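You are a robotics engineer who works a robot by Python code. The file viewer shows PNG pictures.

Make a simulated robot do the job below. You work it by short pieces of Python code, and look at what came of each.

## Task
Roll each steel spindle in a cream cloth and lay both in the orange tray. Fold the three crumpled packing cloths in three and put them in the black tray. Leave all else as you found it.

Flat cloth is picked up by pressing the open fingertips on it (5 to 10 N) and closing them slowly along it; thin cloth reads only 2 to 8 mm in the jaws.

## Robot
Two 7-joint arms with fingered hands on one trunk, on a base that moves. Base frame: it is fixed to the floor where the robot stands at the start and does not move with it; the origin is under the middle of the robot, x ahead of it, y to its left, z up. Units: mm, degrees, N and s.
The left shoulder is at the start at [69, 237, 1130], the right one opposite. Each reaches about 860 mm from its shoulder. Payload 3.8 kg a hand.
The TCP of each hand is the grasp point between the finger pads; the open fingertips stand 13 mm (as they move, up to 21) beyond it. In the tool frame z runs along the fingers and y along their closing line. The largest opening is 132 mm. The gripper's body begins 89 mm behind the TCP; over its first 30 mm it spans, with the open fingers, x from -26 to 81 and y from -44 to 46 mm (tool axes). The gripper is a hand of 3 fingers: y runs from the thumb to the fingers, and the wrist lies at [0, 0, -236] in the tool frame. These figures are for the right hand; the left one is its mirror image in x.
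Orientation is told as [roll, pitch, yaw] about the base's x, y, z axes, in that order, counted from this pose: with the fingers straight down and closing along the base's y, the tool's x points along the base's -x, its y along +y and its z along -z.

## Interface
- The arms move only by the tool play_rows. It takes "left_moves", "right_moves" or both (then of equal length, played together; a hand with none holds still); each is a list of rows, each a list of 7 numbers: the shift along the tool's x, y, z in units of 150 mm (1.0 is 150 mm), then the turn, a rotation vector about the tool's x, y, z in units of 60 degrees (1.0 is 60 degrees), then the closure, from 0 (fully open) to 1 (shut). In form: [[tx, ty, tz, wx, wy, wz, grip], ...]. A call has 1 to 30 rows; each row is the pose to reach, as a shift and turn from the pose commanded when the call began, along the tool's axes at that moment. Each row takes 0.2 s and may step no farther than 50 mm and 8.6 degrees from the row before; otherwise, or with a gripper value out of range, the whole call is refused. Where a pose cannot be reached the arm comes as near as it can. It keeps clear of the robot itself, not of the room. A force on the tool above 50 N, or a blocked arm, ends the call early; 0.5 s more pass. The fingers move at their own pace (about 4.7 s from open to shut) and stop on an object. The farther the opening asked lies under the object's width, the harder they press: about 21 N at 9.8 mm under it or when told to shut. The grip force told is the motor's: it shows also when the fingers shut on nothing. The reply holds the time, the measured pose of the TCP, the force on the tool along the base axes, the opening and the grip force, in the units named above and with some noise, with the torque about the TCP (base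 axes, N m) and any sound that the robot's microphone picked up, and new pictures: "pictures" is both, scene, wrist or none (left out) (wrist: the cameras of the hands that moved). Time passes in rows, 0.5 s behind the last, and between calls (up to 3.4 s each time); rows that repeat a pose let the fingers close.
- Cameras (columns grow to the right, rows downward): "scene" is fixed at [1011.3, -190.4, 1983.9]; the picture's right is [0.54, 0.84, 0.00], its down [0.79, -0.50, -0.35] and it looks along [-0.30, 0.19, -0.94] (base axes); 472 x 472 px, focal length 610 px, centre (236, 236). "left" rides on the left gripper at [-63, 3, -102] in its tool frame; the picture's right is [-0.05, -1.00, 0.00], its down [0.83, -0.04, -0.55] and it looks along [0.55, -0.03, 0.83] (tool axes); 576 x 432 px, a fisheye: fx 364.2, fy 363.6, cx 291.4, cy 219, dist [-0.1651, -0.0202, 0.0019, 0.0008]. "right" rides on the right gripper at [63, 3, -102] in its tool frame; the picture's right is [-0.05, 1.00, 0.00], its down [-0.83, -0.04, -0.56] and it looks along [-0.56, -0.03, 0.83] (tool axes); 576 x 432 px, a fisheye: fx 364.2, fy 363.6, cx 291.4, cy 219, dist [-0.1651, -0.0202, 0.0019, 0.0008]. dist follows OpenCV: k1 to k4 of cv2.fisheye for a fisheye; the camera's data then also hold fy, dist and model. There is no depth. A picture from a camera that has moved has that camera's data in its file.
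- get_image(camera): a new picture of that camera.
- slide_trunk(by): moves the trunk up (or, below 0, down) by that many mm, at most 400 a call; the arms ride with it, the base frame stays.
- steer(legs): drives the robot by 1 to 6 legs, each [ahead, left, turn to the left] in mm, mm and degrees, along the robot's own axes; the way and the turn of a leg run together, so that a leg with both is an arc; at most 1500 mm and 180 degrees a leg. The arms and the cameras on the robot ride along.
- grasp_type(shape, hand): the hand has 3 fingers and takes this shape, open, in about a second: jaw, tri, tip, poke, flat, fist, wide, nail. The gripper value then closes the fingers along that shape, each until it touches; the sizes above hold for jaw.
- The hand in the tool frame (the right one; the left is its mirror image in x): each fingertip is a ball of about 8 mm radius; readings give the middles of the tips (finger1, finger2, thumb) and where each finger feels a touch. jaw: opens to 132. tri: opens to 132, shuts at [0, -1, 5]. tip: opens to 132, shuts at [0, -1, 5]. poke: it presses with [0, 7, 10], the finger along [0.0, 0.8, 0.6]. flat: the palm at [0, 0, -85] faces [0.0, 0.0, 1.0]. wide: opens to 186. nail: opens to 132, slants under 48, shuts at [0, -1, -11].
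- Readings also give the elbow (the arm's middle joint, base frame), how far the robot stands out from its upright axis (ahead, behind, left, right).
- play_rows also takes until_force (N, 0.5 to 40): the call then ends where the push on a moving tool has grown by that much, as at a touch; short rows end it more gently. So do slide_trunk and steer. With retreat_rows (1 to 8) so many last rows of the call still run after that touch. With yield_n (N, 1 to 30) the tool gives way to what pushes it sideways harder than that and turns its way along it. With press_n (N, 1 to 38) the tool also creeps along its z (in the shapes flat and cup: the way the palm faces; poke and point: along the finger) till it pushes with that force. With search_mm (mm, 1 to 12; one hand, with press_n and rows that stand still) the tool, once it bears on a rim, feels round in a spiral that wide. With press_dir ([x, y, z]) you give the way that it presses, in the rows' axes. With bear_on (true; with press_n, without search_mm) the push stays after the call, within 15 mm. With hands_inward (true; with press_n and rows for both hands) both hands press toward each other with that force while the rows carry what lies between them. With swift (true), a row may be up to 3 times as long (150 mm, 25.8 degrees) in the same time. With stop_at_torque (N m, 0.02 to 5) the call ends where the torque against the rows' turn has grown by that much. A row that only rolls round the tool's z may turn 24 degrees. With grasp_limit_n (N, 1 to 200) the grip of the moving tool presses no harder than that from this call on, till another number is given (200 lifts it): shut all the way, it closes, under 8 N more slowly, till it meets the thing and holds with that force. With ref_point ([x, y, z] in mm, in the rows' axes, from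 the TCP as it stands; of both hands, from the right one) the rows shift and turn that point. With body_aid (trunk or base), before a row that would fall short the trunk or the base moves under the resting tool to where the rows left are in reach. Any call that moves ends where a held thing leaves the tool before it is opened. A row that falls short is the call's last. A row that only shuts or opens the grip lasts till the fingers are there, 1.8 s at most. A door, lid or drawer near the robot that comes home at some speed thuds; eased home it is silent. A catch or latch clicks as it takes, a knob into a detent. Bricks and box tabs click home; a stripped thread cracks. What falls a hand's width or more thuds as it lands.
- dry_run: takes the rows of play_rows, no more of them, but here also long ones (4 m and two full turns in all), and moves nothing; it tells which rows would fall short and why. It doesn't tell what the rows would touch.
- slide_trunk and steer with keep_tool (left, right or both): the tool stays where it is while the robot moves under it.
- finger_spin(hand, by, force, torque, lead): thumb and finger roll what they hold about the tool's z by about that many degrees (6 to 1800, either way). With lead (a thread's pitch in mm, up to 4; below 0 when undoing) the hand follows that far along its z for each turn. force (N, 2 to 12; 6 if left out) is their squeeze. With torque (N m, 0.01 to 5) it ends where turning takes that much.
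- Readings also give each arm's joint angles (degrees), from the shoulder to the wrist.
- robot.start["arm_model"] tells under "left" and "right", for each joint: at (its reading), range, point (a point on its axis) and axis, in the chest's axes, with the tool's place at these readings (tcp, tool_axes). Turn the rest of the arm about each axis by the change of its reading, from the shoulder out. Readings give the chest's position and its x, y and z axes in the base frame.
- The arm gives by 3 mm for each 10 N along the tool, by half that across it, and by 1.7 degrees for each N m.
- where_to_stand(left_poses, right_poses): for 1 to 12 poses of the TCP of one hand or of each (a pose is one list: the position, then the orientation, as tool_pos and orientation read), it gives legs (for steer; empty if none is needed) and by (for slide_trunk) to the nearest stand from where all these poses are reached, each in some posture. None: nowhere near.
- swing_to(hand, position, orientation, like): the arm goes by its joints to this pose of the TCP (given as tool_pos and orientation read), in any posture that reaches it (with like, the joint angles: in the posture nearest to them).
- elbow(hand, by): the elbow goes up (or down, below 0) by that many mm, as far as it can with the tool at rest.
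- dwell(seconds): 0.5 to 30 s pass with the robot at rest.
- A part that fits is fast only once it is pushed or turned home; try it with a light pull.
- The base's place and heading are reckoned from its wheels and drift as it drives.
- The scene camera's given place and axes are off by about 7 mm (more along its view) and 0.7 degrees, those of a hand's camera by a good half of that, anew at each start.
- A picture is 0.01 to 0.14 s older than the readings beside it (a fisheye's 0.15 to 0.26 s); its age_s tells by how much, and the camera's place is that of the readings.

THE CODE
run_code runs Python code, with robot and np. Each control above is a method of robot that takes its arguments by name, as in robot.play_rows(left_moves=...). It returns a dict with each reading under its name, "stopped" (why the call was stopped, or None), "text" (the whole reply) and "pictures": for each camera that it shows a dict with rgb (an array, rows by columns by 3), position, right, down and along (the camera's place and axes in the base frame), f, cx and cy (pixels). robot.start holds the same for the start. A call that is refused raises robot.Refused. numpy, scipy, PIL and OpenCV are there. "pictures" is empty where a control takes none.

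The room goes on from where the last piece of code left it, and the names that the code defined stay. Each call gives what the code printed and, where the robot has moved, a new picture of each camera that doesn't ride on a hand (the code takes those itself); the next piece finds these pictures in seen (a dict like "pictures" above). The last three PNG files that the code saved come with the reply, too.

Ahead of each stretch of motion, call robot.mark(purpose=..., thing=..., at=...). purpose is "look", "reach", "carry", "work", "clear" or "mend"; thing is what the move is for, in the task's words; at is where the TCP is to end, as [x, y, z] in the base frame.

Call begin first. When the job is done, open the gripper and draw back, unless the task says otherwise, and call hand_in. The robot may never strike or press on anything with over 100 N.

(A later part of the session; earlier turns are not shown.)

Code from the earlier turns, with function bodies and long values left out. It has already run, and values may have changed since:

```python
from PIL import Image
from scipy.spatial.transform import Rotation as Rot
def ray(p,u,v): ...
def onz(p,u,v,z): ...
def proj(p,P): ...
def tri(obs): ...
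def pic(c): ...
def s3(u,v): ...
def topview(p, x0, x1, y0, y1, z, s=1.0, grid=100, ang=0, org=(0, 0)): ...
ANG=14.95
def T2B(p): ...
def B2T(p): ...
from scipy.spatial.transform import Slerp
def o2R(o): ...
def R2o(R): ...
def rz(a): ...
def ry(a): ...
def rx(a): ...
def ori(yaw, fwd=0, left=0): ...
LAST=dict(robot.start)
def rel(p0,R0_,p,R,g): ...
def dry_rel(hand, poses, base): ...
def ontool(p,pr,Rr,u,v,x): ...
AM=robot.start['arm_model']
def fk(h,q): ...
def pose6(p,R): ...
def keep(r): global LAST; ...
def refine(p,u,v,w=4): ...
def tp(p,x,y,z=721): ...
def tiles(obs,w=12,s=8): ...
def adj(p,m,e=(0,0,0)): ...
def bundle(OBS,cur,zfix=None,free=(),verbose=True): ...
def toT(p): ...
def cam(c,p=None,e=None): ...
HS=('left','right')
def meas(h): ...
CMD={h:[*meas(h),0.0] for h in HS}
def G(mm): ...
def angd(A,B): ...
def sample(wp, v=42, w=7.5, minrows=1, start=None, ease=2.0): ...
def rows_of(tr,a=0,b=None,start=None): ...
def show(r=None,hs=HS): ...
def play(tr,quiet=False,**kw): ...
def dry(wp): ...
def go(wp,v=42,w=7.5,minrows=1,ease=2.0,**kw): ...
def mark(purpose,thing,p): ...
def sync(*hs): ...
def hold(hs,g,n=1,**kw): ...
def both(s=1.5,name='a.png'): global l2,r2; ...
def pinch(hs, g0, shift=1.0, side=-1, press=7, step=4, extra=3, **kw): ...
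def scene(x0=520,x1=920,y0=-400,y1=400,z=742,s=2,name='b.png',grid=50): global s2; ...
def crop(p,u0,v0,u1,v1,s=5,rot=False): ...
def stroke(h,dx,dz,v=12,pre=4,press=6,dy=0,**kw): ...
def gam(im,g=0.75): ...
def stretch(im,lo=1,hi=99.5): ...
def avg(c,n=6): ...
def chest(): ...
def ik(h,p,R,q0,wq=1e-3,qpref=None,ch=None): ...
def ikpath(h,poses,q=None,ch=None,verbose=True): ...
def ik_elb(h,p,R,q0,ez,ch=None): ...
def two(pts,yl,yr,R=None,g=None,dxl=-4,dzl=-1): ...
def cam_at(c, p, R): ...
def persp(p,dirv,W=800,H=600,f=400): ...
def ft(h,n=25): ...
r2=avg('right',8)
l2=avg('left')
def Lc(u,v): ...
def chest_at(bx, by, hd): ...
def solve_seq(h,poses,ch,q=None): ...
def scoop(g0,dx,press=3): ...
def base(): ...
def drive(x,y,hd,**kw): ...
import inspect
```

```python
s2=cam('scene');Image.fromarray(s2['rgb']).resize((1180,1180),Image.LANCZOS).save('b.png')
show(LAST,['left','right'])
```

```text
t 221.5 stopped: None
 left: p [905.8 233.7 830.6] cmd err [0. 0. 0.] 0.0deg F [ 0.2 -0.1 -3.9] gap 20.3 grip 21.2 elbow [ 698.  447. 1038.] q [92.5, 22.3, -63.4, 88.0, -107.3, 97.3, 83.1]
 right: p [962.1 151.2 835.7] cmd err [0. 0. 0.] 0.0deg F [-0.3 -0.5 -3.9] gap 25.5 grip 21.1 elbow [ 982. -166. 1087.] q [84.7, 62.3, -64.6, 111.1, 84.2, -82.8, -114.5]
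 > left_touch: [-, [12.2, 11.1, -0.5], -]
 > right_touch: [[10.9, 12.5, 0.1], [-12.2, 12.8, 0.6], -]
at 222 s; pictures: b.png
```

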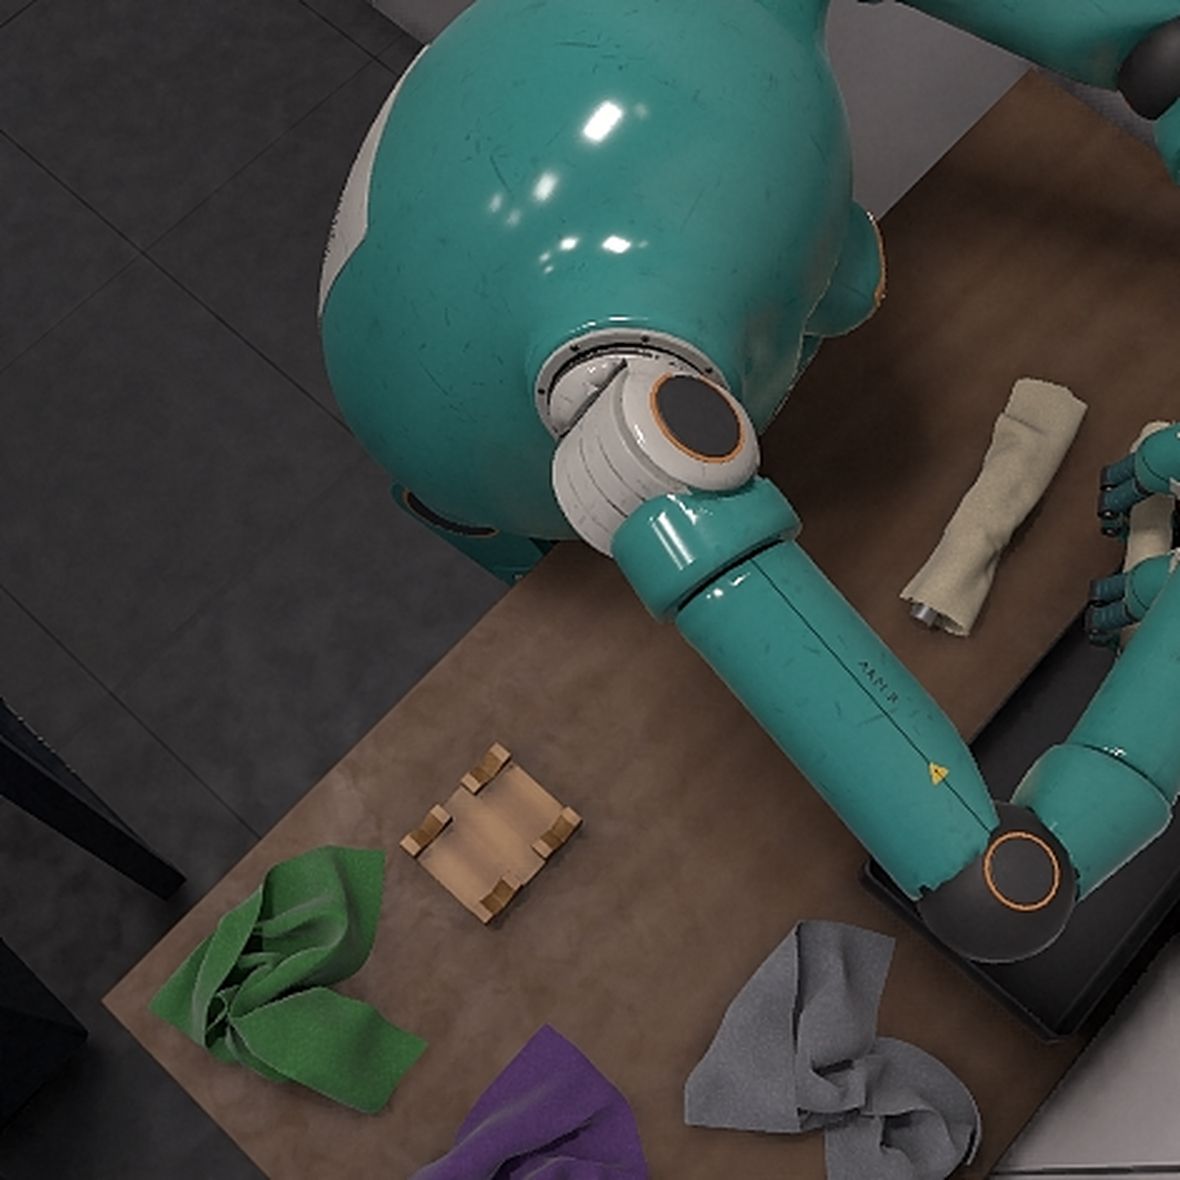

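```python
def rigid(ref0,base0,M,pm):
    # both hands moved rigidly: ref0 -> pm, turned by M
    return {h:(np.array(pm,float)+M@(base0[h][0]-ref0),M@base0[h][1],None) for h in HS}
B0={h:(CMD[h][0].copy(),CMD[h][1].copy()) for h in HS}
ref0=(B0['left'][0]+B0['right'][0])/2
def rig(seq):
    wp={h:[] for h in HS}
    for pm,yaw,tilt in seq:
        d=rigid(ref0,B0,ry(-tilt)@rz(yaw),pm)
        for h in HS: wp[h].append(d[h])
    return wp
seq=[((985,320,838),-16,6),((1035,442,825),-32,12),((1035,442,790),-32,12),((1013,442,760),-32,12)]
wp=rig(seq)
for h in HS:
    print(h,[np.round(x[0],1) for x in wp[h]])
    for q,e,err in ikpath(h,[(x[0],x[1]) for x in wp[h]]): print('  ',q.round(0),e.round(0),round(err,1))
dry(wp)
print(AM['left']['range'],AM['right']['range'])
```

```text
left [array([969.7, 367.4, 833.8]), array([1033.6,  491.9,  822.1]), array([1033.6,  491.9,  787.1]), array([1011.6,  491.9,  757.1])]
   [  93.   32.  -62.   75. -107.   88.   46.] [ 674.  492. 1059.] 0.0
   [  96.   30.  -61.   45. -106.   76.    3.] [ 686.  479. 1069.] 0.1
   [  93.   27.  -62.   41. -106.   73.    1.] [ 688.  470. 1053.] 0.0
   [  89.   31.  -62.   49. -108.   71.    5.] [ 667.  490. 1034.] 0.0
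right [array([1000.3,  272.6,  842.2]), array([1036.4,  392.1,  827.9]), array([1036.4,  392.1,  792.9]), array([1014.4,  392.1,  762.9])]
   [  94.   43.  -68.   88.   77.  -85. -101.] [ 977.  -47. 1083.] 0.0
   [102.  19. -71.  51.  70. -79. -96.] [ 919.   80. 1083.] 0.0
   [ 99.  17. -72.  47.  69. -76. -97.] [ 912.   84. 1065.] 0.0
   [ 97.  16. -74.  50.  67. -74. -93.] [ 909.   82. 1048.] 0.0
DRY: ['every row is in reach']
[[-66.0, 170.0], [-23.0, 147.0], [-147.0, 147.0], [2.0, 144.0], [-164.0, 164.0], [-115.0, 115.0], [-172.0, 172.0]] [[-66.0, 170.0], [-23.0, 147.0], [-147.0, 147.0], [2.0, 144.0], [-164.0, 164.0], [-115.0, 115.0], [-172.0, 172.0]]
at 222 s; pictures: scene
```

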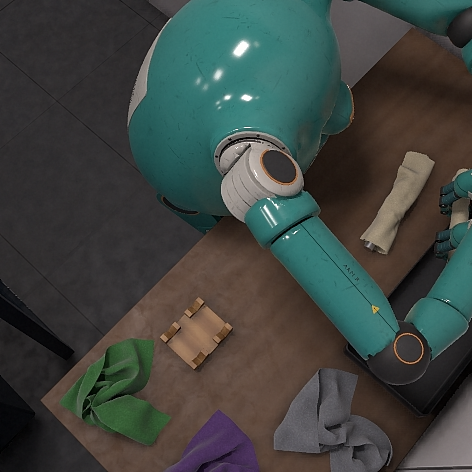

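```python
mark('carry','steel spindle rolled in cream cloth',(1014,392,763))
wp=rig(seq[:2])
go(wp,v=22,w=3.5,ease=3)
both()
for nm,p in (('l',l2),('r',r2)): pass
im=np.hstack([np.array(topview(l2,850,1150,250,680,778,s=2,grid=50)),np.array(topview(r2,850,1150,250,680,778,s=2,grid=50))])
Image.fromarray(im).save('b.png')
```

```text
t 225.0 stopped: None
 left: p [1033.9  492.   822.4] cmd err [0.4 0.1 0.3] 0.3deg F [-0.5 -1.7 -4.4] gap 9.4 grip 20.5 elbow [ 687.  479. 1071.] q [95.8, 29.7, -61.4, 44.4, -105.0, 76.4, 3.0]
 right: p [1036.4  392.5  828.4] cmd err [-0.   0.4  0.5] 0.3deg F [ 0.8  1.1 -4.5] gap 23.4 grip 21.1 elbow [ 919.   79. 1078.] q [101.0, 19.1, -69.2, 51.3, 68.2, -80.3, -96.1]
 > right_touch: [[10.9, 11.7, 0.9], [-10.3, 12.8, -0.6], -]
 > left joints allow a turn about the tool's z of: [170.0, -170.0]
 > right joints allow a turn about the tool's z of: [280.0, -70.0]
at 225 s; pictures: scene, a.png, b.png
```

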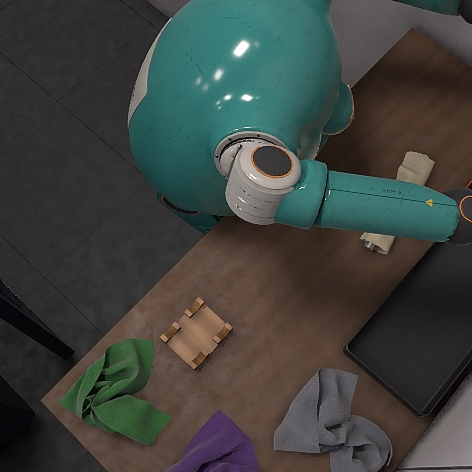

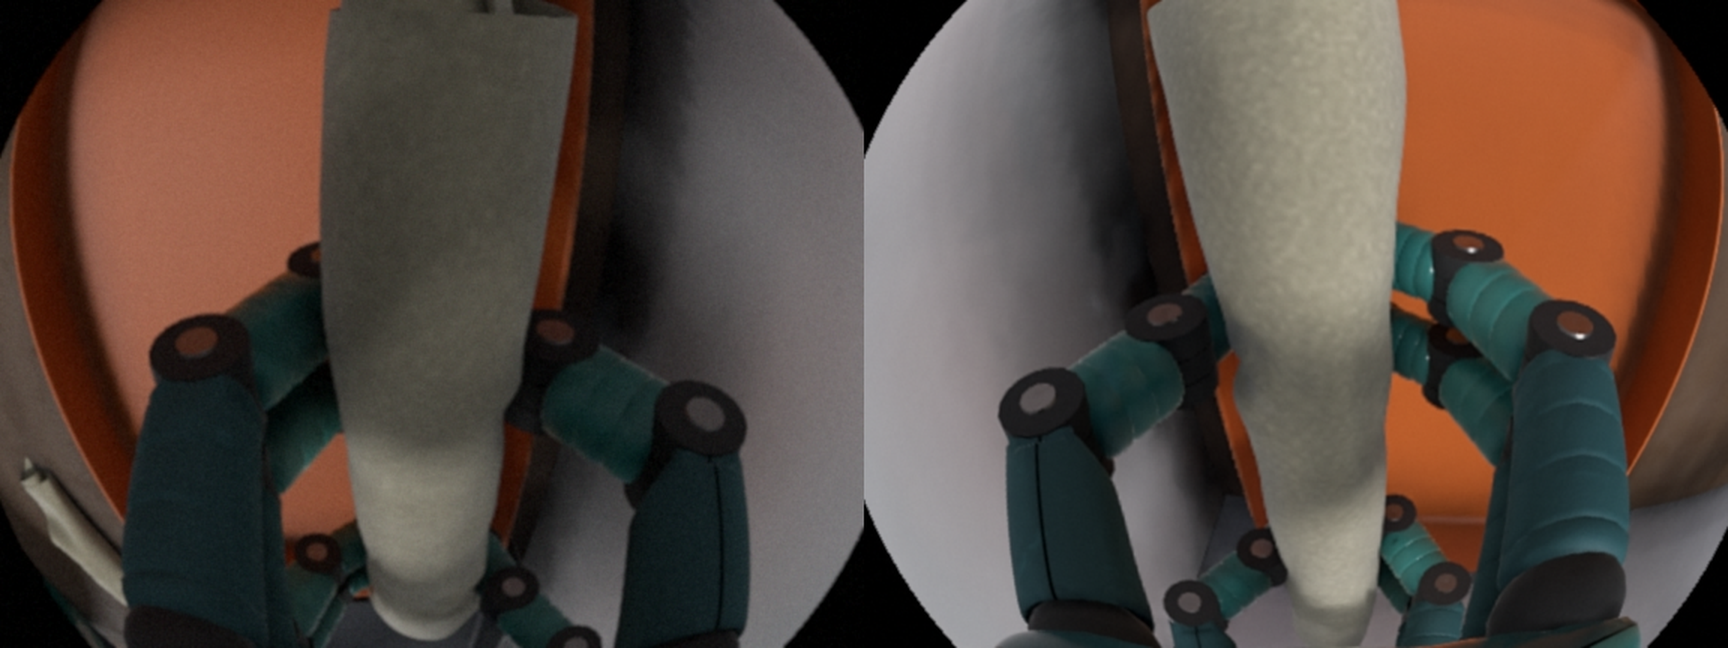

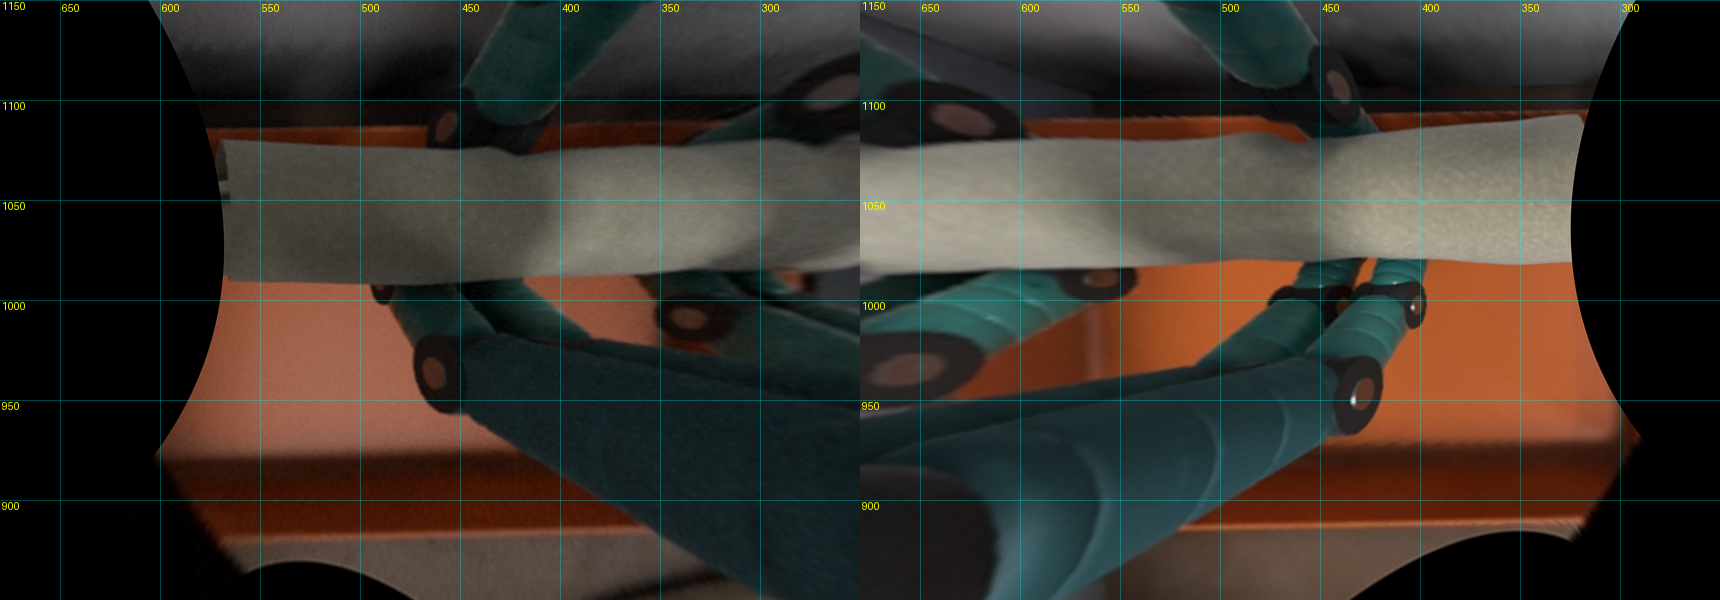

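```python
wp=rig([((1038,442,795),-32,12)])
go(wp,v=16,ease=1,quiet=True)
wp=rig([((1034,442,778),-32,12),((1020,442,762),-32,12),((1018,442,754),-32,12)])
go(wp,v=5,ease=0,until_force=7)
both()
```

```text
t 230.0 stopped: stopped in row 10 (right hand): the force on the tool changed by as much as was asked; the commanded pose now lies on the row's line, as far along as the tool got
 left: p [1017.1  492.1  756.8] cmd err [0. 0. 0.] 0.0deg F [-0.3 -1.1 -4.3] gap 8.8 grip 20.7 elbow [ 672.  484. 1036.] q [89.8, 29.8, -63.2, 46.4, -106.7, 70.5, 4.0]
 right: p [1020.5  393.2  763.2] cmd err [0. 0. 0.] 0.0deg F [ 0.5  0.8 -4.3] gap 23.8 grip 20.8 elbow [ 907.   83. 1043.] q [95.7, 15.5, -70.9, 49.0, 64.3, -75.3, -94.7]
 > right_touch: [[13.4, 12.0, 2.6], [-11.8, 11.7, -0.8], -]
 > left joints allow a turn about the tool's z of: [170.0, -170.0]
 > right joints allow a turn about the tool's z of: [280.0, -80.0]
 > stopped in row 10 (right hand): the force on the tool changed by as much as was asked; the commanded pose now lies on the row's line, as far along as the tool got
at 230 s; pictures: scene, a.png
```

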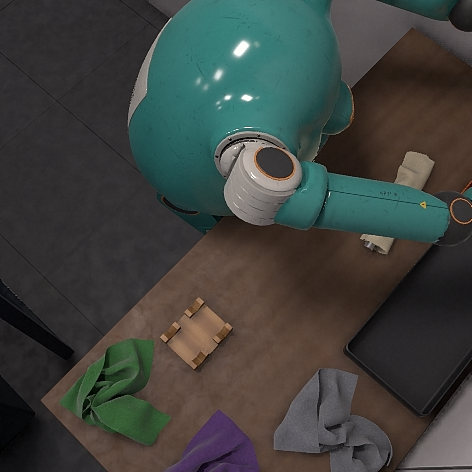

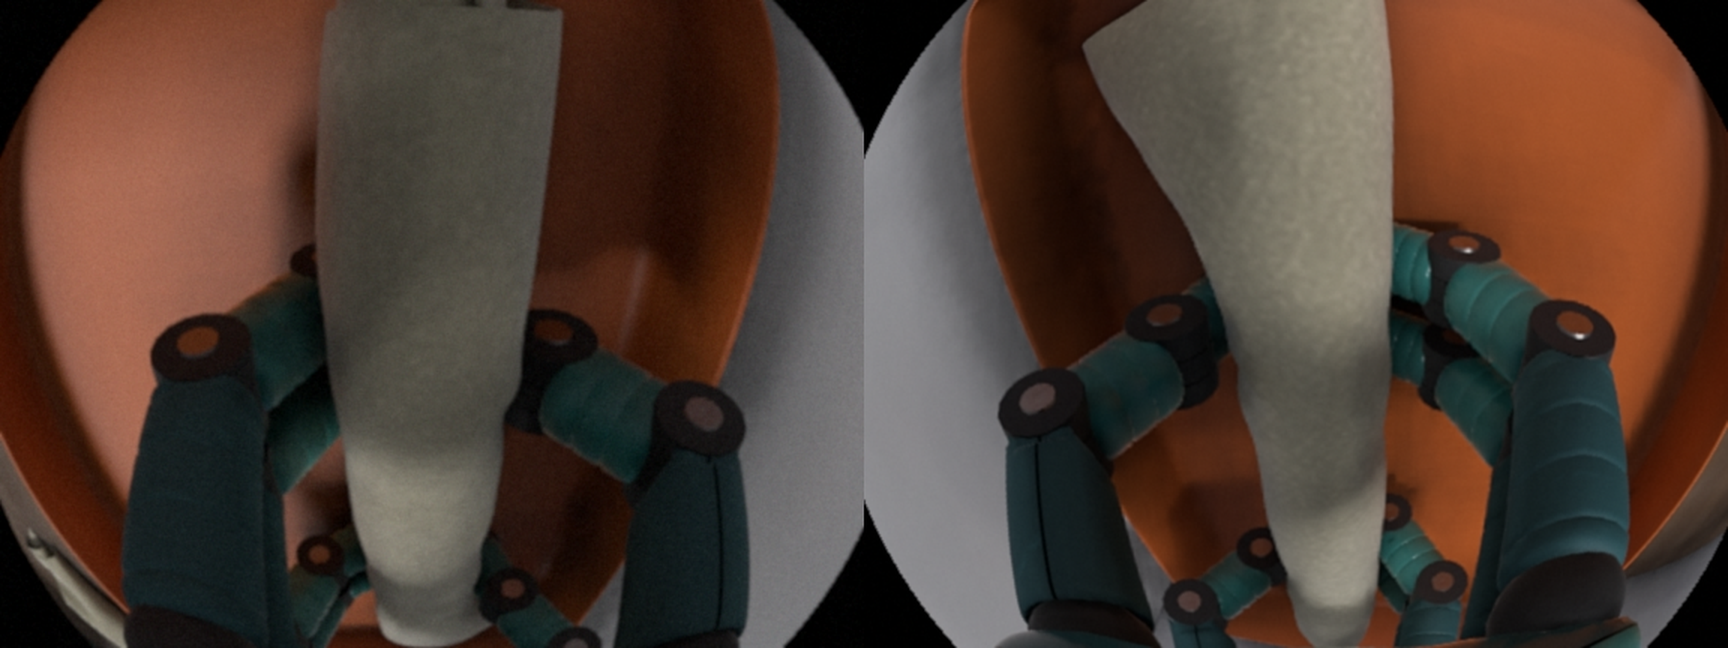

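```python
mark('clear','steel spindle rolled in cream cloth',(1000,392,850))
tr={}
for h in HS:
    p,R,_=CMD[h];g0=LAST[h+'_finger_gap']
    tr[h]=[(p+[0,0,1.0*min(i+1,3)],R,G(g0+(52-g0)*min(1,(i+1)/6))) for i in range(9)]
play(tr)
both()
```

```text
t 233.0 stopped: None
 left: p [1017.2  491.5  761.6] cmd err [ 0.2 -0.6  1.8] 0.3deg F [0.7 0.2 4.5] gap 52.5 grip 0.0 elbow [ 673.  485. 1038.] q [90.0, 30.0, -63.3, 47.0, -106.8, 70.7, 4.4]
 right: p [1021.2  392.2  768.1] cmd err [ 0.7 -1.   1.9] 0.0deg F [ 1.2 -0.3  3.1] gap 52.1 grip 0.0 elbow [ 908.   82. 1045.] q [96.0, 15.9, -70.6, 49.3, 64.5, -75.7, -94.8]
 > left_touch: [[-9.7, 35.1, 15.2], [13.4, 34.9, 15.4], -]
 > right_touch: [[15.5, 34.7, 14.1], -, -]
 > left joints allow a turn about the tool's z of: [170.0, -170.0]
 > right joints allow a turn about the tool's z of: [280.0, -80.0]
at 233 s; pictures: scene, a.png
```

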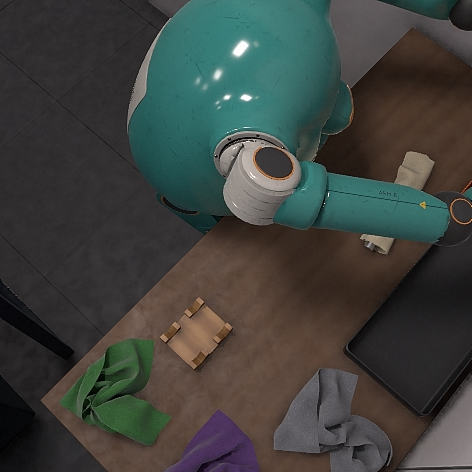

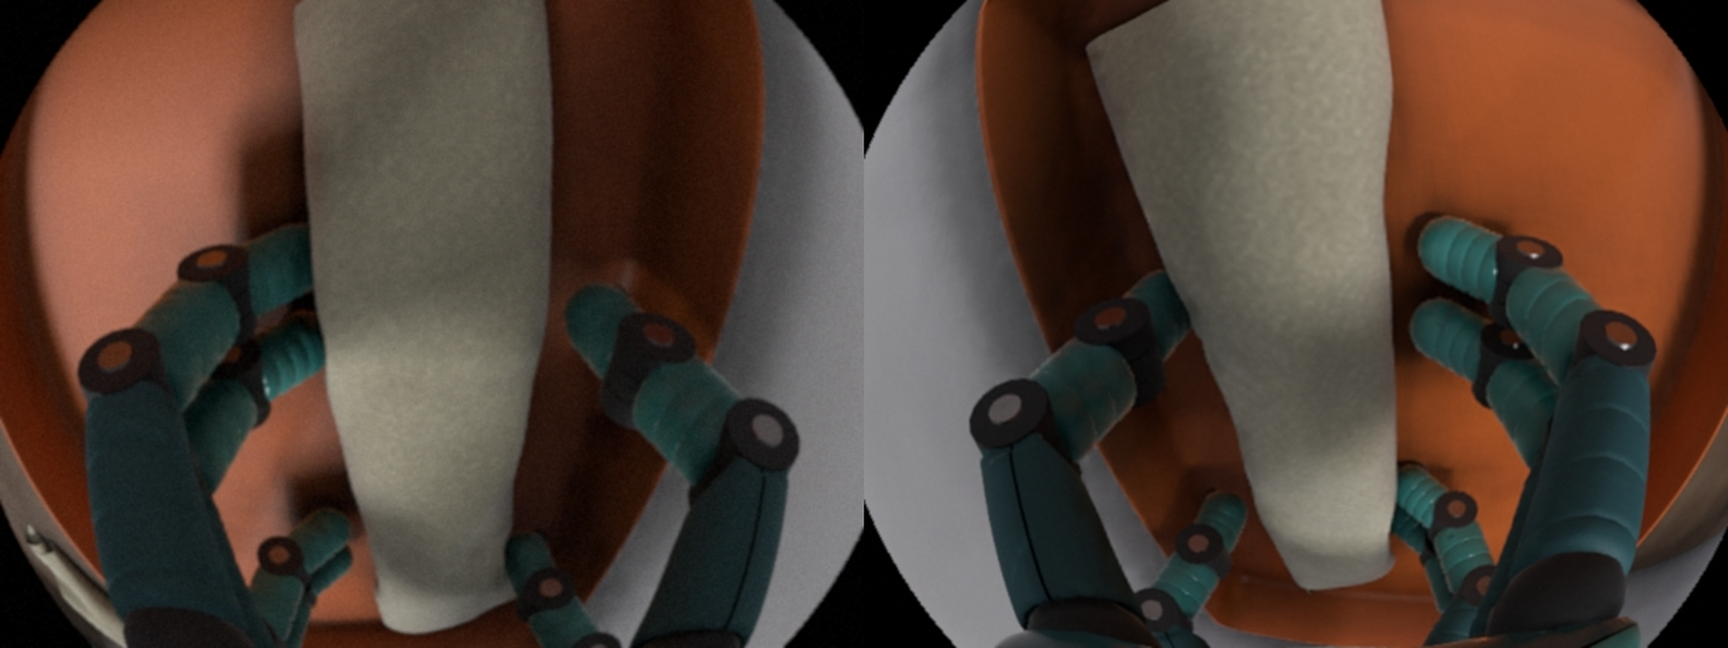

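```python
pl,pr=CMD['left'][0].copy(),CMD['right'][0].copy()
go({'left':[(pl+[-6,0,20],None,G(60)),(pl+[-18,-8,85],None,None)],'right':[(pr+[2,0,20],None,G(60)),(pr+[-14,-10,85],None,None)]},v=[9,25],ease=2)
both()
im=np.hstack([np.array(topview(l2,850,1150,250,680,765,s=2,grid=50)),np.array(topview(r2,850,1150,250,680,765,s=2,grid=50))])
Image.fromarray(im).save('b.png')
```

```text
t 234.9 stopped: None
 left: p [999.  484.5 844.9] cmd err [-0.1  0.4  0.1] 0.5deg F [ 0.3  0.  -0.3] gap 59.8 grip 0.1 elbow [ 652.  520. 1075.] q [93.6, 39.0, -61.6, 63.6, -104.8, 79.5, 12.9]
 right: p [1006.7  383.   851.6] cmd err [ 0.2 -0.3  0.4] 0.1deg F [-0.1 -0.4 -0.6] gap 59.8 grip 0.2 elbow [ 932.   63. 1082.] q [100.4, 22.7, -66.9, 63.5, 66.8, -85.7, -89.0]
 > left joints allow a turn about the tool's z of: [180.0, -160.0]
 > right joints allow a turn about the tool's z of: [310.0, -80.0]
at 235 s; pictures: scene, a.png, b.png
```

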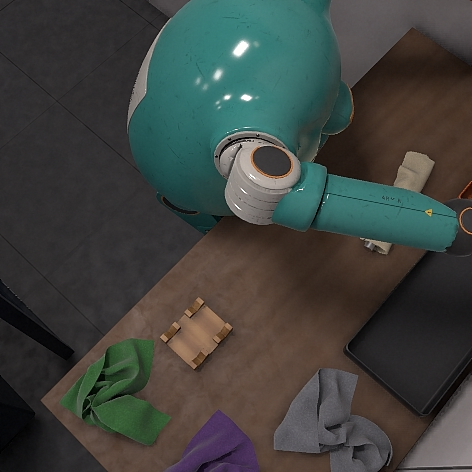

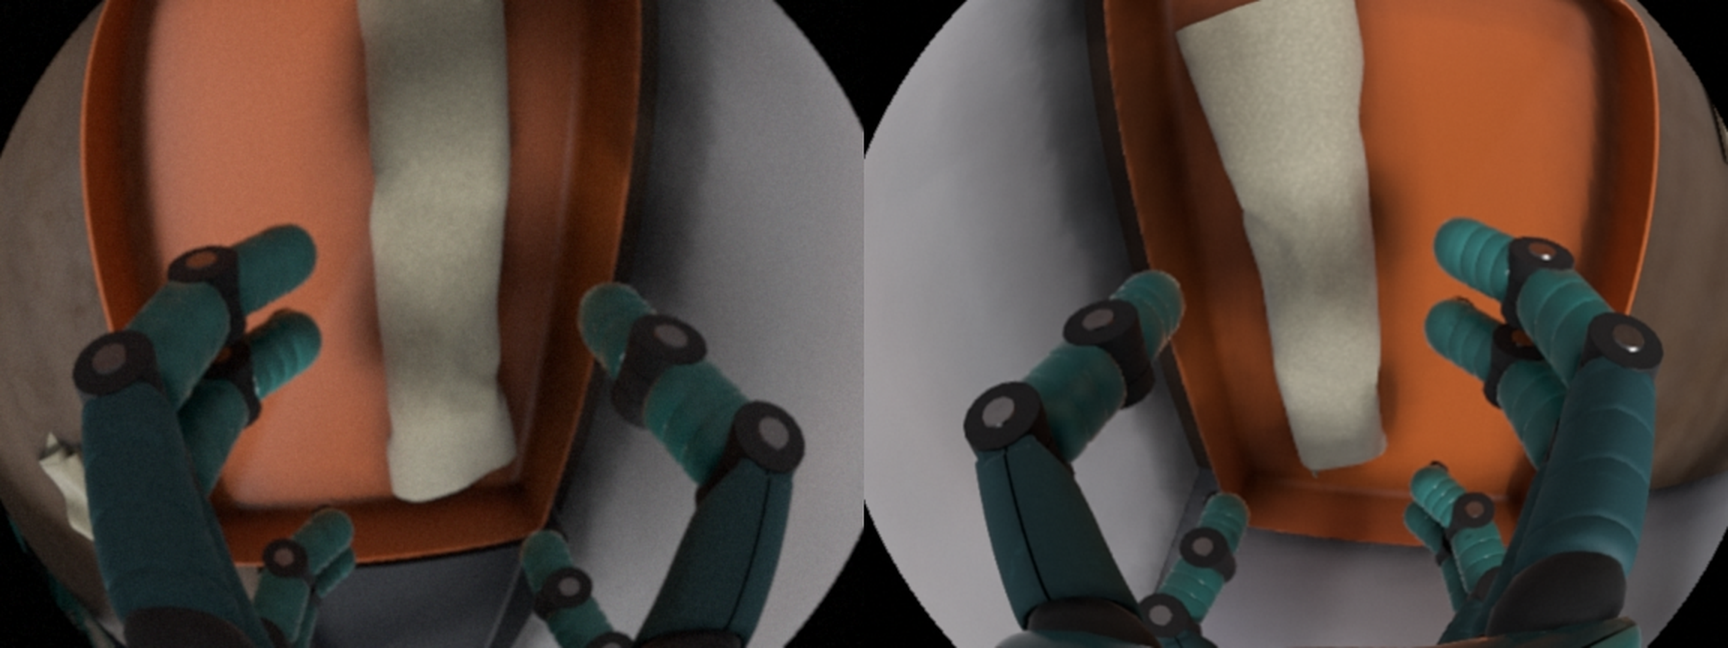

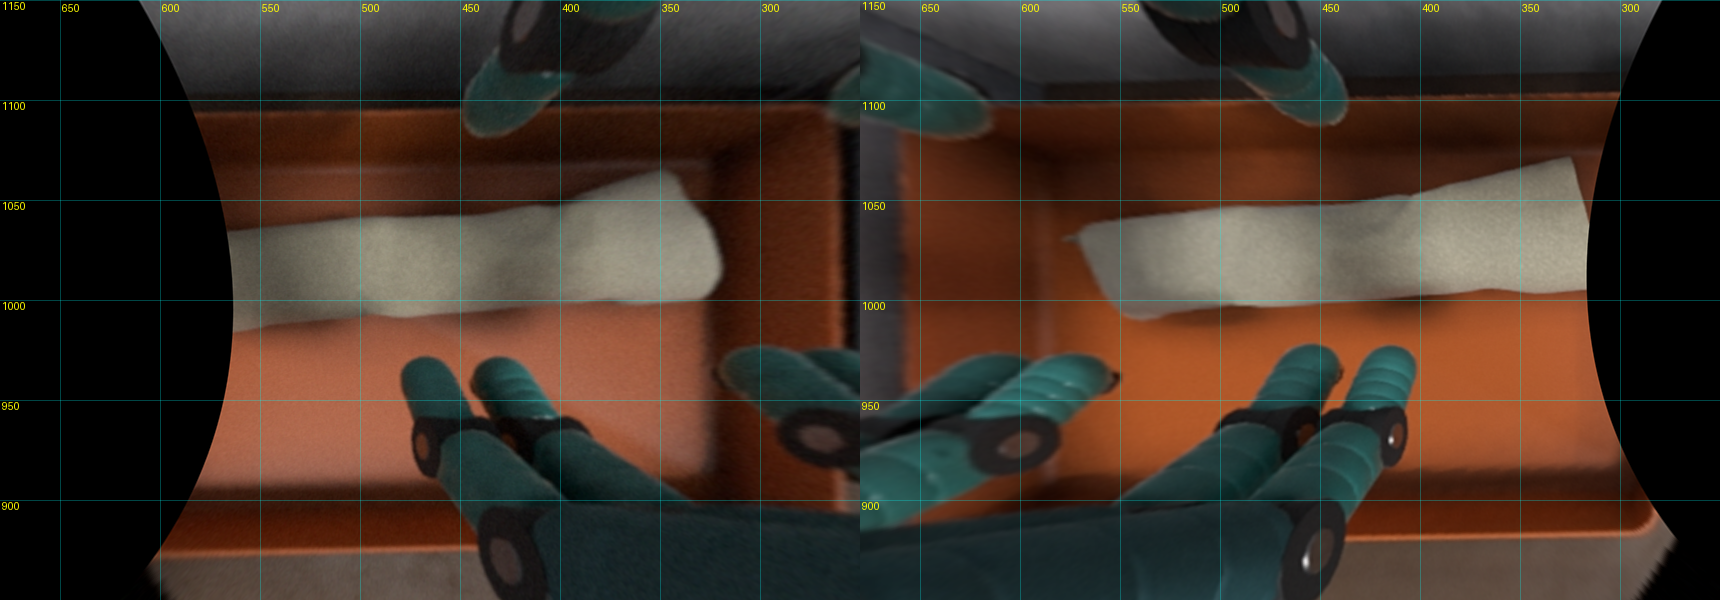

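```python
YB=9.5
RP=rz(YB)@ori(0,0,22)
RG=rz(YB)@ori(90,0,5); LG=ori(90+YB)
def chk(wp,v=42,w=7.5,every=3):
    tr=sample(wp,v,w)
    for h,l in tr.items():
        res=ikpath(h,[(x[0],x[1]) for x in l]);rg=np.array(AM[h]['range'])
        for i,(q,e,err) in enumerate(res):
            if i%every==0 or i==len(res)-1: print(h,i,l[i][0].round(0),q.round(0),e.round(0),round(err,1),'marg',np.minimum(q-rg[:,0],rg[:,1]-q).min().round(0))
wp={'right':[((900,170,870),rz(YB)@ori(45,0,10),None),((830,30,840),RP,None),((825,55,760),RP,None),((818,110,760),RP,None),((825,55,850),RP,None),((806,165,820),RG,None),((806,165,757),RG,None)],
    'left':[((900,370,860),None,None),((786,265,840),LG,None),None,None,None,None,((786,265,753),LG,None)]}
chk(wp)
```

```text
right 0 [996. 362. 854.] [ 99.  27. -66.  71.  68. -88. -83.] [ 944.   41. 1079.] 0.0 marg 27.0
right 3 [939. 248. 867.] [ 88.  45. -58. 105.  74. -93. -54.] [ 978.  -71. 1060.] 0.0 marg 22.0
right 6 [894. 158. 870.] [ 76.  59. -50. 126.  80. -90. -32.] [ 974. -172. 1052.] 0.0 marg 18.0
right 9 [855.  74. 862.] [ 60.  77. -41. 144.  81. -78. -13.] [ 937. -281. 1073.] 0.0 marg 0.0
right 12 [831.  30. 841.] [  23.   49.    0.  144.   76. -104.  -13.] [ 824. -299.  901.] 21.1 marg 0.0
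right 15 [821.  87. 760.] [  19.   33.  -15.  141.   45. -103.  -19.] [ 759. -252.  836.] 0.0 marg 3.0
right 18 [825.  58. 846.] [  30.   38.   -2.  144.   70. -115.   -9.] [ 823. -237.  863.] 20.0 marg 0.0
right 21 [823.  67. 849.] [  35.   41.   -9.  144.   71. -115.  -21.] [ 851. -227.  879.] 12.5 marg 0.0
right 24 [817. 100. 845.] [  44.   40.  -21.  143.   67. -115.  -32.] [ 880. -192.  892.] 0.0 marg 0.0
right 27 [811. 137. 838.] [  54.   38.  -32.  137.   65. -115.  -47.] [ 903. -143.  907.] 0.0 marg 0.0
right 30 [807. 162. 826.] [  60.   35.  -42.  132.   63. -114.  -63.] [ 916. -108.  921.] 0.0 marg 1.0
right 33 [806. 165. 774.] [  58.   36.  -50.  129.   55. -108.  -74.] [ 909. -120.  912.] 0.0 marg 7.0
right 34 [806. 165. 757.] [  57.   37.  -51.  127.   52. -105.  -76.] [ 905. -126.  907.] 0.0 marg 10.0
left 0 [991. 474. 847.] [  93.   40.  -61.   68. -105.   80.   15.] [ 648.  526. 1075.] 0.0 marg 35.0
left 3 [942. 416. 857.] [  91.   45.  -61.   89. -106.   84.   31.] [ 624.  545. 1073.] 0.0 marg 31.0
left 6 [892. 362. 860.] [  89.   46.  -62.  104. -107.   88.   45.] [ 616.  551. 1068.] 0.0 marg 27.0
left 9 [826. 300. 849.] [  88.   43.  -64.  116. -106.   94.   64.] [ 626.  539. 1055.] 0.0 marg 21.0
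left 12 [786. 265. 840.] [  88.   39.  -65.  119. -103.   98.   75.] [ 639.  524. 1042.] 0.0 marg 17.0
left 15 [786. 265. 840.] [  88.   39.  -65.  119. -103.   98.   76.] [ 639.  523. 1042.] 0.0 marg 17.0
left 18 [786. 265. 840.] [  88.   39.  -65.  119. -103.   98.   76.] [ 639.  523. 1042.] 0.0 marg 17.0
left 21 [786. 265. 840.] [  88.   39.  -65.  119. -103.   98.   76.] [ 639.  523. 1042.] 0.0 marg 17.0
left 24 [786. 265. 840.] [  88.   39.  -65.  119. -103.   98.   76.] [ 639.  523. 1042.] 0.0 marg 17.0
left 27 [786. 265. 840.] [  88.   39.  -65.  119. -103.   98.   76.] [ 639.  523. 1042.] 0.0 marg 17.0
left 30 [786. 265. 840.] [  88.   39.  -65.  119. -103.   98.   76.] [ 639.  523. 1042.] 0.0 marg 17.0
left 33 [786. 265. 778.] [  82.   37.  -70.  116. -111.   93.   73.] [ 629.  519. 1010.] 0.0 marg 22.0
left 34 [786. 265. 753.] [  80.   37.  -72.  114. -114.   91.   72.] [624. 517. 998.] 0.0 marg 24.0
at 235 s; pictures: none, as the robot has not moved
```

```python
ax=rz(YB)@np.array([0,1.,0])
def RPk(phi,left=22): return Rot.from_rotvec(ax*np.radians(phi)).as_matrix()@rz(YB)@ori(0,0,left)
for phi in (0,12,20,30):
  for left in (15,22):
    R=RPk(phi,left)
    wp={'right':[((910,180,860),None,None),((830,45,800),R,None),((826,60,760),R,None),((818,110,760),R,None),((826,60,765),R,None),((824,80,830),R,None),((806,165,810),RG,None),((806,165,757),RG,None)]}
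    wp['right'][0]=((910,180,860),Slerp([0,1],Rot.from_matrix([CMD['right'][1],R]))(.55).as_matrix(),None)
    l=sample(wp)['right'];res=ikpath('right',[(x[0],x[1]) for x in l]);rg=np.array(AM['right']['range'])
    Q=np.array([r[0] for r in res]);E=np.array([r[1] for r in res])
    print(phi,left,'wrist off',(-236*R[:,2]).round(0),'maxerr',round(max(r[2] for r in res),1),'margins',np.minimum(Q-rg[:,0],rg[:,1]-Q).min(0).round(0),'elbow zmin',E[:,2].min().round(0),'xmax',E[:,0].max().round(0))
```

```text
0 15 wrist off [ 10. -60. 228.] maxerr 7.3 margins [71. 49. 81.  0. 89.  0. 89.] elbow zmin 832.0 xmax 977.0
0 22 wrist off [ 15. -87. 219.] maxerr 11.6 margins [71. 48. 81.  0. 88.  0. 89.] elbow zmin 816.0 xmax 977.0
12 15 wrist off [ 57. -52. 223.] maxerr 0.0 margins [71. 48. 76.  5. 79. 19. 88.] elbow zmin 984.0 xmax 978.0
12 22 wrist off [ 59. -80. 214.] maxerr 0.0 margins [71. 49. 76.  4. 78. 21. 88.] elbow zmin 985.0 xmax 977.0
20 15 wrist off [ 87. -47. 214.] maxerr 0.0 margins [71. 48. 76. 11. 71. 18. 88.] elbow zmin 987.0 xmax 978.0
20 22 wrist off [ 88. -75. 206.] maxerr 0.0 margins [71. 48. 76. 10. 70. 20. 88.] elbow zmin 987.0 xmax 977.0
30 15 wrist off [122. -41. 197.] maxerr 0.0 margins [71. 48. 77. 13. 61. 16. 87.] elbow zmin 983.0 xmax 977.0
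30 22 wrist off [122. -69. 189.] maxerr 0.0 margins [71. 48. 77. 13. 60. 18. 87.] elbow zmin 983.0 xmax 977.0
at 235 s; pictures: none, as the robot has not moved
```

```python
RP=RPk(18,22)
mark('reach','steel spindle (tip sticking out of its cloth)',(826,60,760))
Rm=Slerp([0,1],Rot.from_matrix([CMD['right'][1],RP]))(.55).as_matrix()
go({'right':[((910,180,860),Rm,None),((834,35,815),RP,None)],'left':[((900,375,855),None,None),((786,267,835),LG,None)]},v=40,w=7)
keep(robot.grasp_type(shape='poke',hand='right'))
print([l for l in LAST['text'].split('\n') if l.startswith('right')])
both();scene(650,950,-50,420,z=755,s=3)
```

```text
t 238.3 stopped: None
 right: p [833.9  34.4 815.8] cmd err [-0.1 -0.6  0.8] 0.4deg F [ 0.  -0.3  0.8] gap 59.8 grip 0.0 elbow [ 898. -336. 1076.] q [41.0, 84.6, -36.7, 136.5, 94.5, -62.5, -10.2]
 left: p [786.6 266.4 833.5] cmd err [ 0.6 -0.6 -1.5] 0.4deg F [ 0.3  0.2 -0.2] gap 59.8 grip 0.0 elbow [ 639.  523. 1037.] q [86.9, 38.6, -65.2, 119.0, -104.3, 97.8, 75.3]
 > left joints allow a turn about the tool's z of: [250.0, -100.0]
 > right joints allow a turn about the tool's z of: [180.0, -160.0]
['right_tool_pos: [796.9, 248.5, 815.8]', 'right_orientation: [21.8, 17.7, 24.3]', 'right_contact_force: [0.0, -0.3, 0.7]', 'right_wrist_torque: [0.0, -0.04, -0.03]', 'right_finger_gap: 0.0', 'right_grip_force: 0.1', 'right_shape: poke', 'right_fingertips: [[10.8, 16.1, -18.3], [-12.3, 15.4, -18.6], [0.0, 25.0, -14.4]]', 'right_joint angles: [41.1, 84.5, -36.8, 136.4, 94.5, -62.7, -10.3]', 'right_elbow: [953.9, -93.0, 1075.9]']
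at 240 s; pictures: scene, a.png, b.png
```

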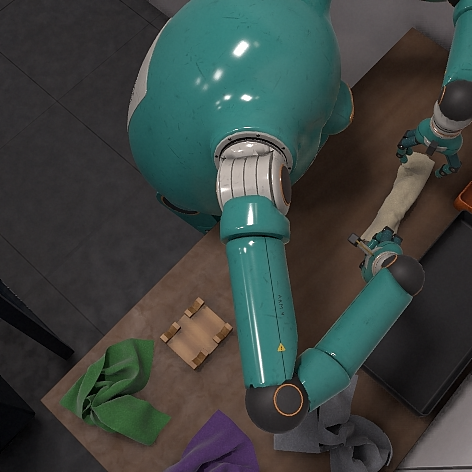

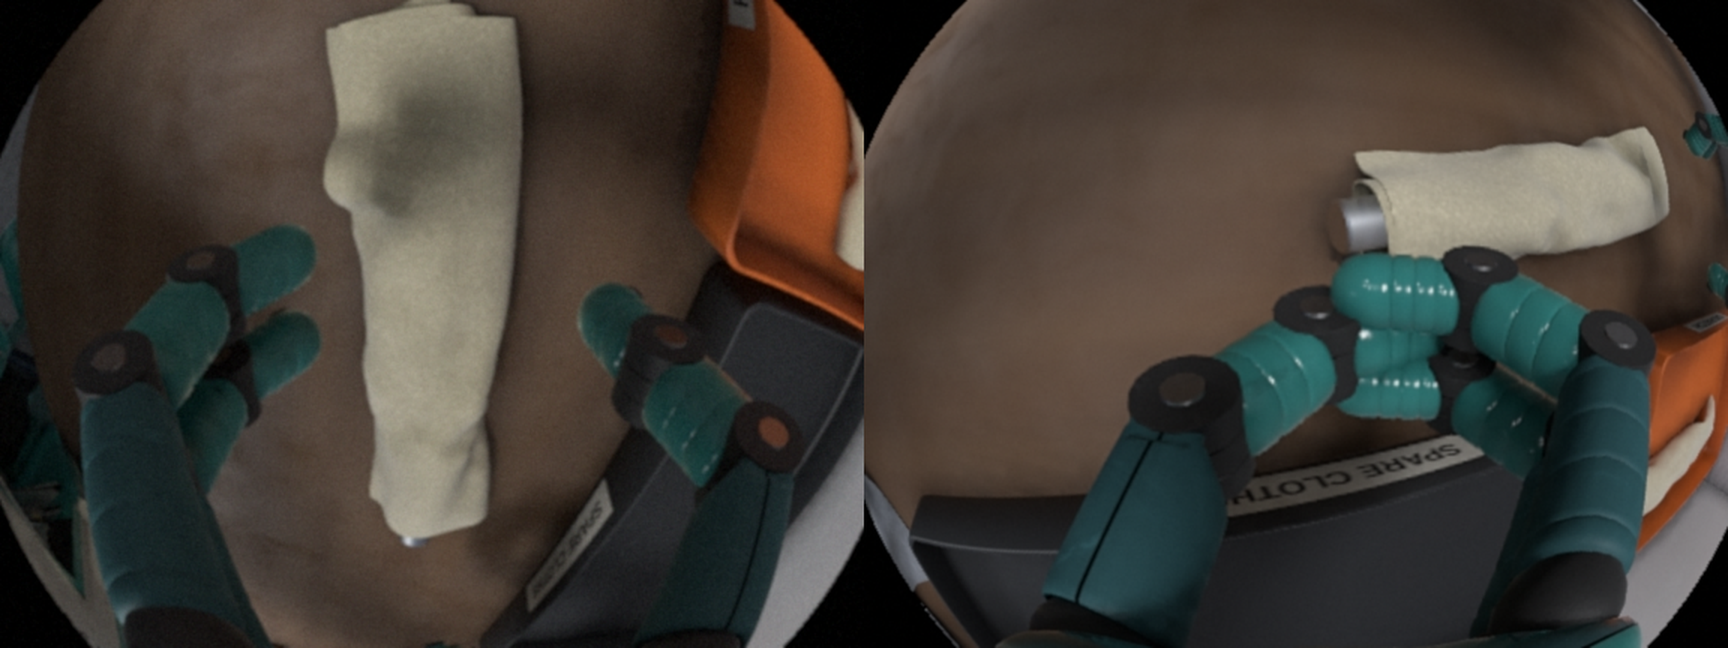

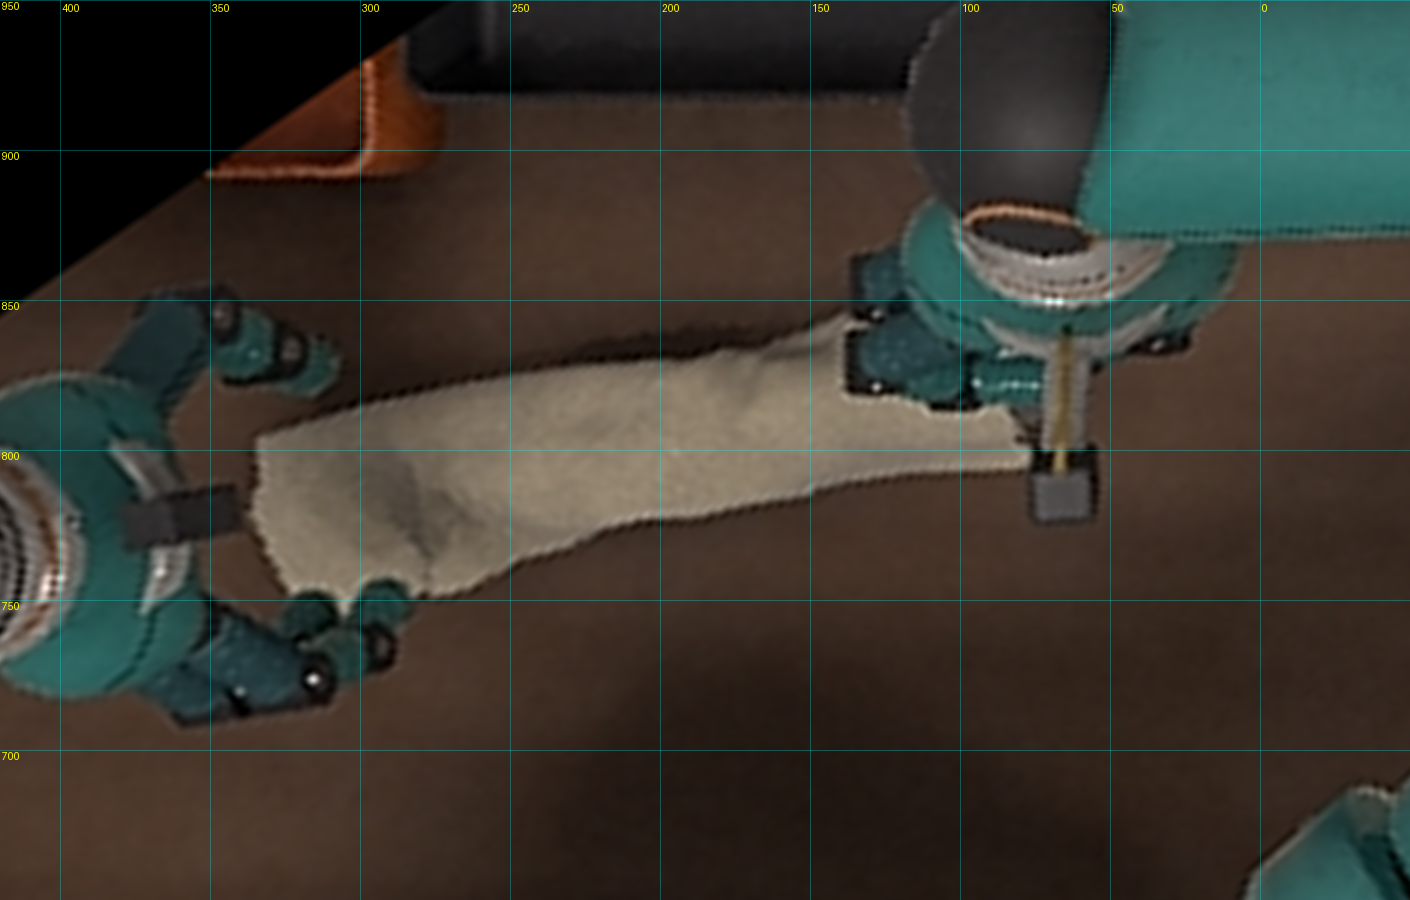

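```python
keep(robot.dwell(seconds=0.5))
print([l for l in LAST['text'].split('\n') if l.startswith('right')])
print(CMD['right'][2])
r2=cam('right');Image.fromarray(r2['rgb']).resize((1152,864),Image.LANCZOS).save('a.png')
```

```text
['right_tool_pos: [797.0, 248.5, 815.8]', 'right_orientation: [21.8, 17.7, 24.3]', 'right_contact_force: [0.0, -0.5, 0.9]', 'right_mean force: [-0.07, -0.56, 0.79]', 'right_wrist_torque: [0.01, -0.05, -0.03]', 'right_finger_gap: 0.0', 'right_grip_force: 0.0', 'right_shape: poke', 'right_fingertips: [[12.9, 16.3, -20.0], [-12.2, 16.0, -21.2], [0.1, 25.5, -17.8]]', 'right_joint angles: [41.1, 84.5, -36.8, 136.4, 94.5, -62.7, -10.2]', 'right_elbow: [953.9, -93.0, 1075.9]']
0.5454545454545454
at 240 s; pictures: scene, a.png
```

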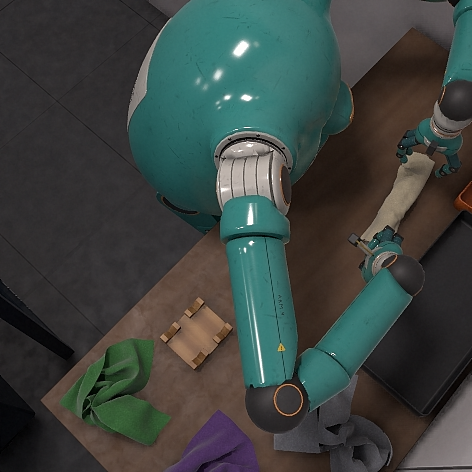

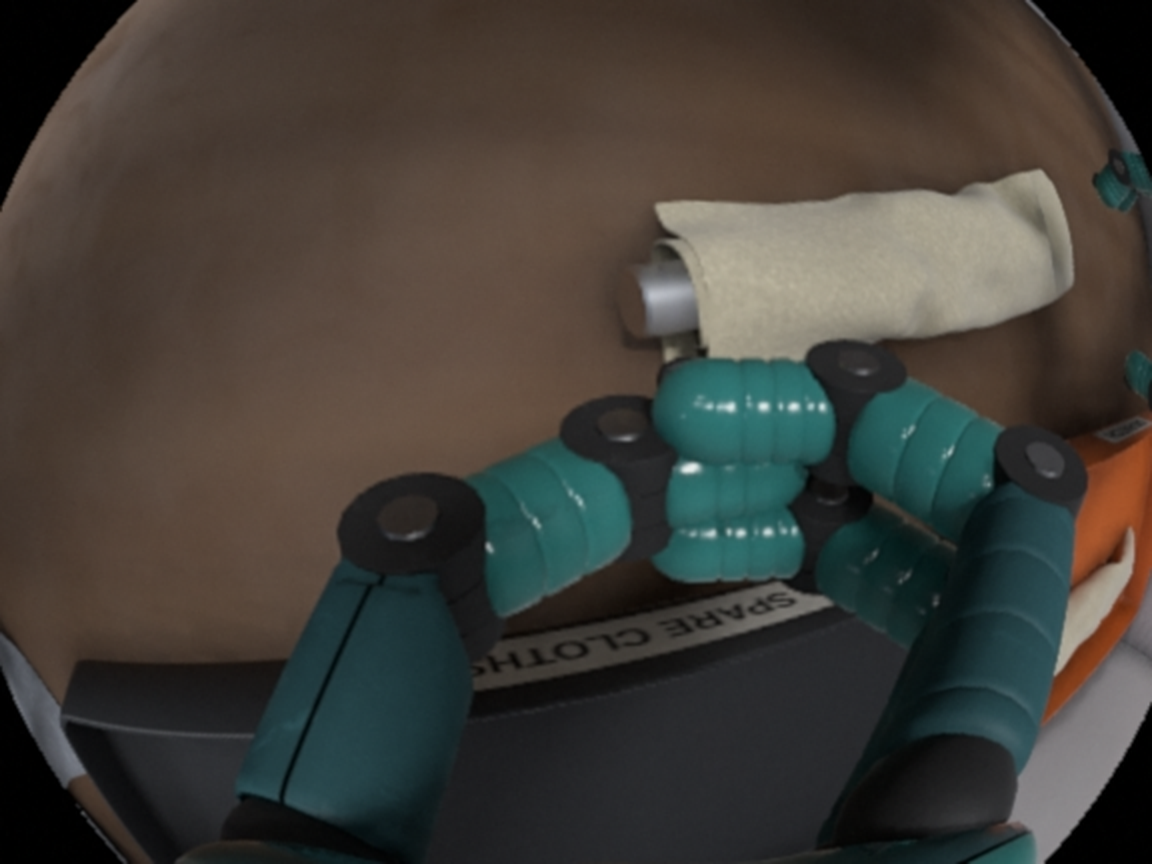

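```python
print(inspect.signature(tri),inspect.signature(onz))
for z in (750,755,760,765): print(z,onz(r2,316,151,z).round(1),onz(r2,322,132,z).round(1),onz(r2,323,168,z).round(1),'left',onz(l2,413/1.5,543/1.5,z).round(1))
im=np.hstack([np.array(topview(l2,700,900,30,400,758,s=2.4,grid=50)),np.array(topview(r2,700,900,30,400,758,s=2.4,grid=50))])
Image.fromarray(im).save('b.png')
```

```text
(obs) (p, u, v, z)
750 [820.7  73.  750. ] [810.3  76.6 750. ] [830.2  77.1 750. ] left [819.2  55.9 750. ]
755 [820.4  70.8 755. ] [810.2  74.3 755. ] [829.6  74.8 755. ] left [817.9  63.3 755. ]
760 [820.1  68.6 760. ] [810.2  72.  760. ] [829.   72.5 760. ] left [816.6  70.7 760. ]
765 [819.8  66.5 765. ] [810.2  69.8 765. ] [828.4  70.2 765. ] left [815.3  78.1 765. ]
at 240 s; pictures: b.png
```

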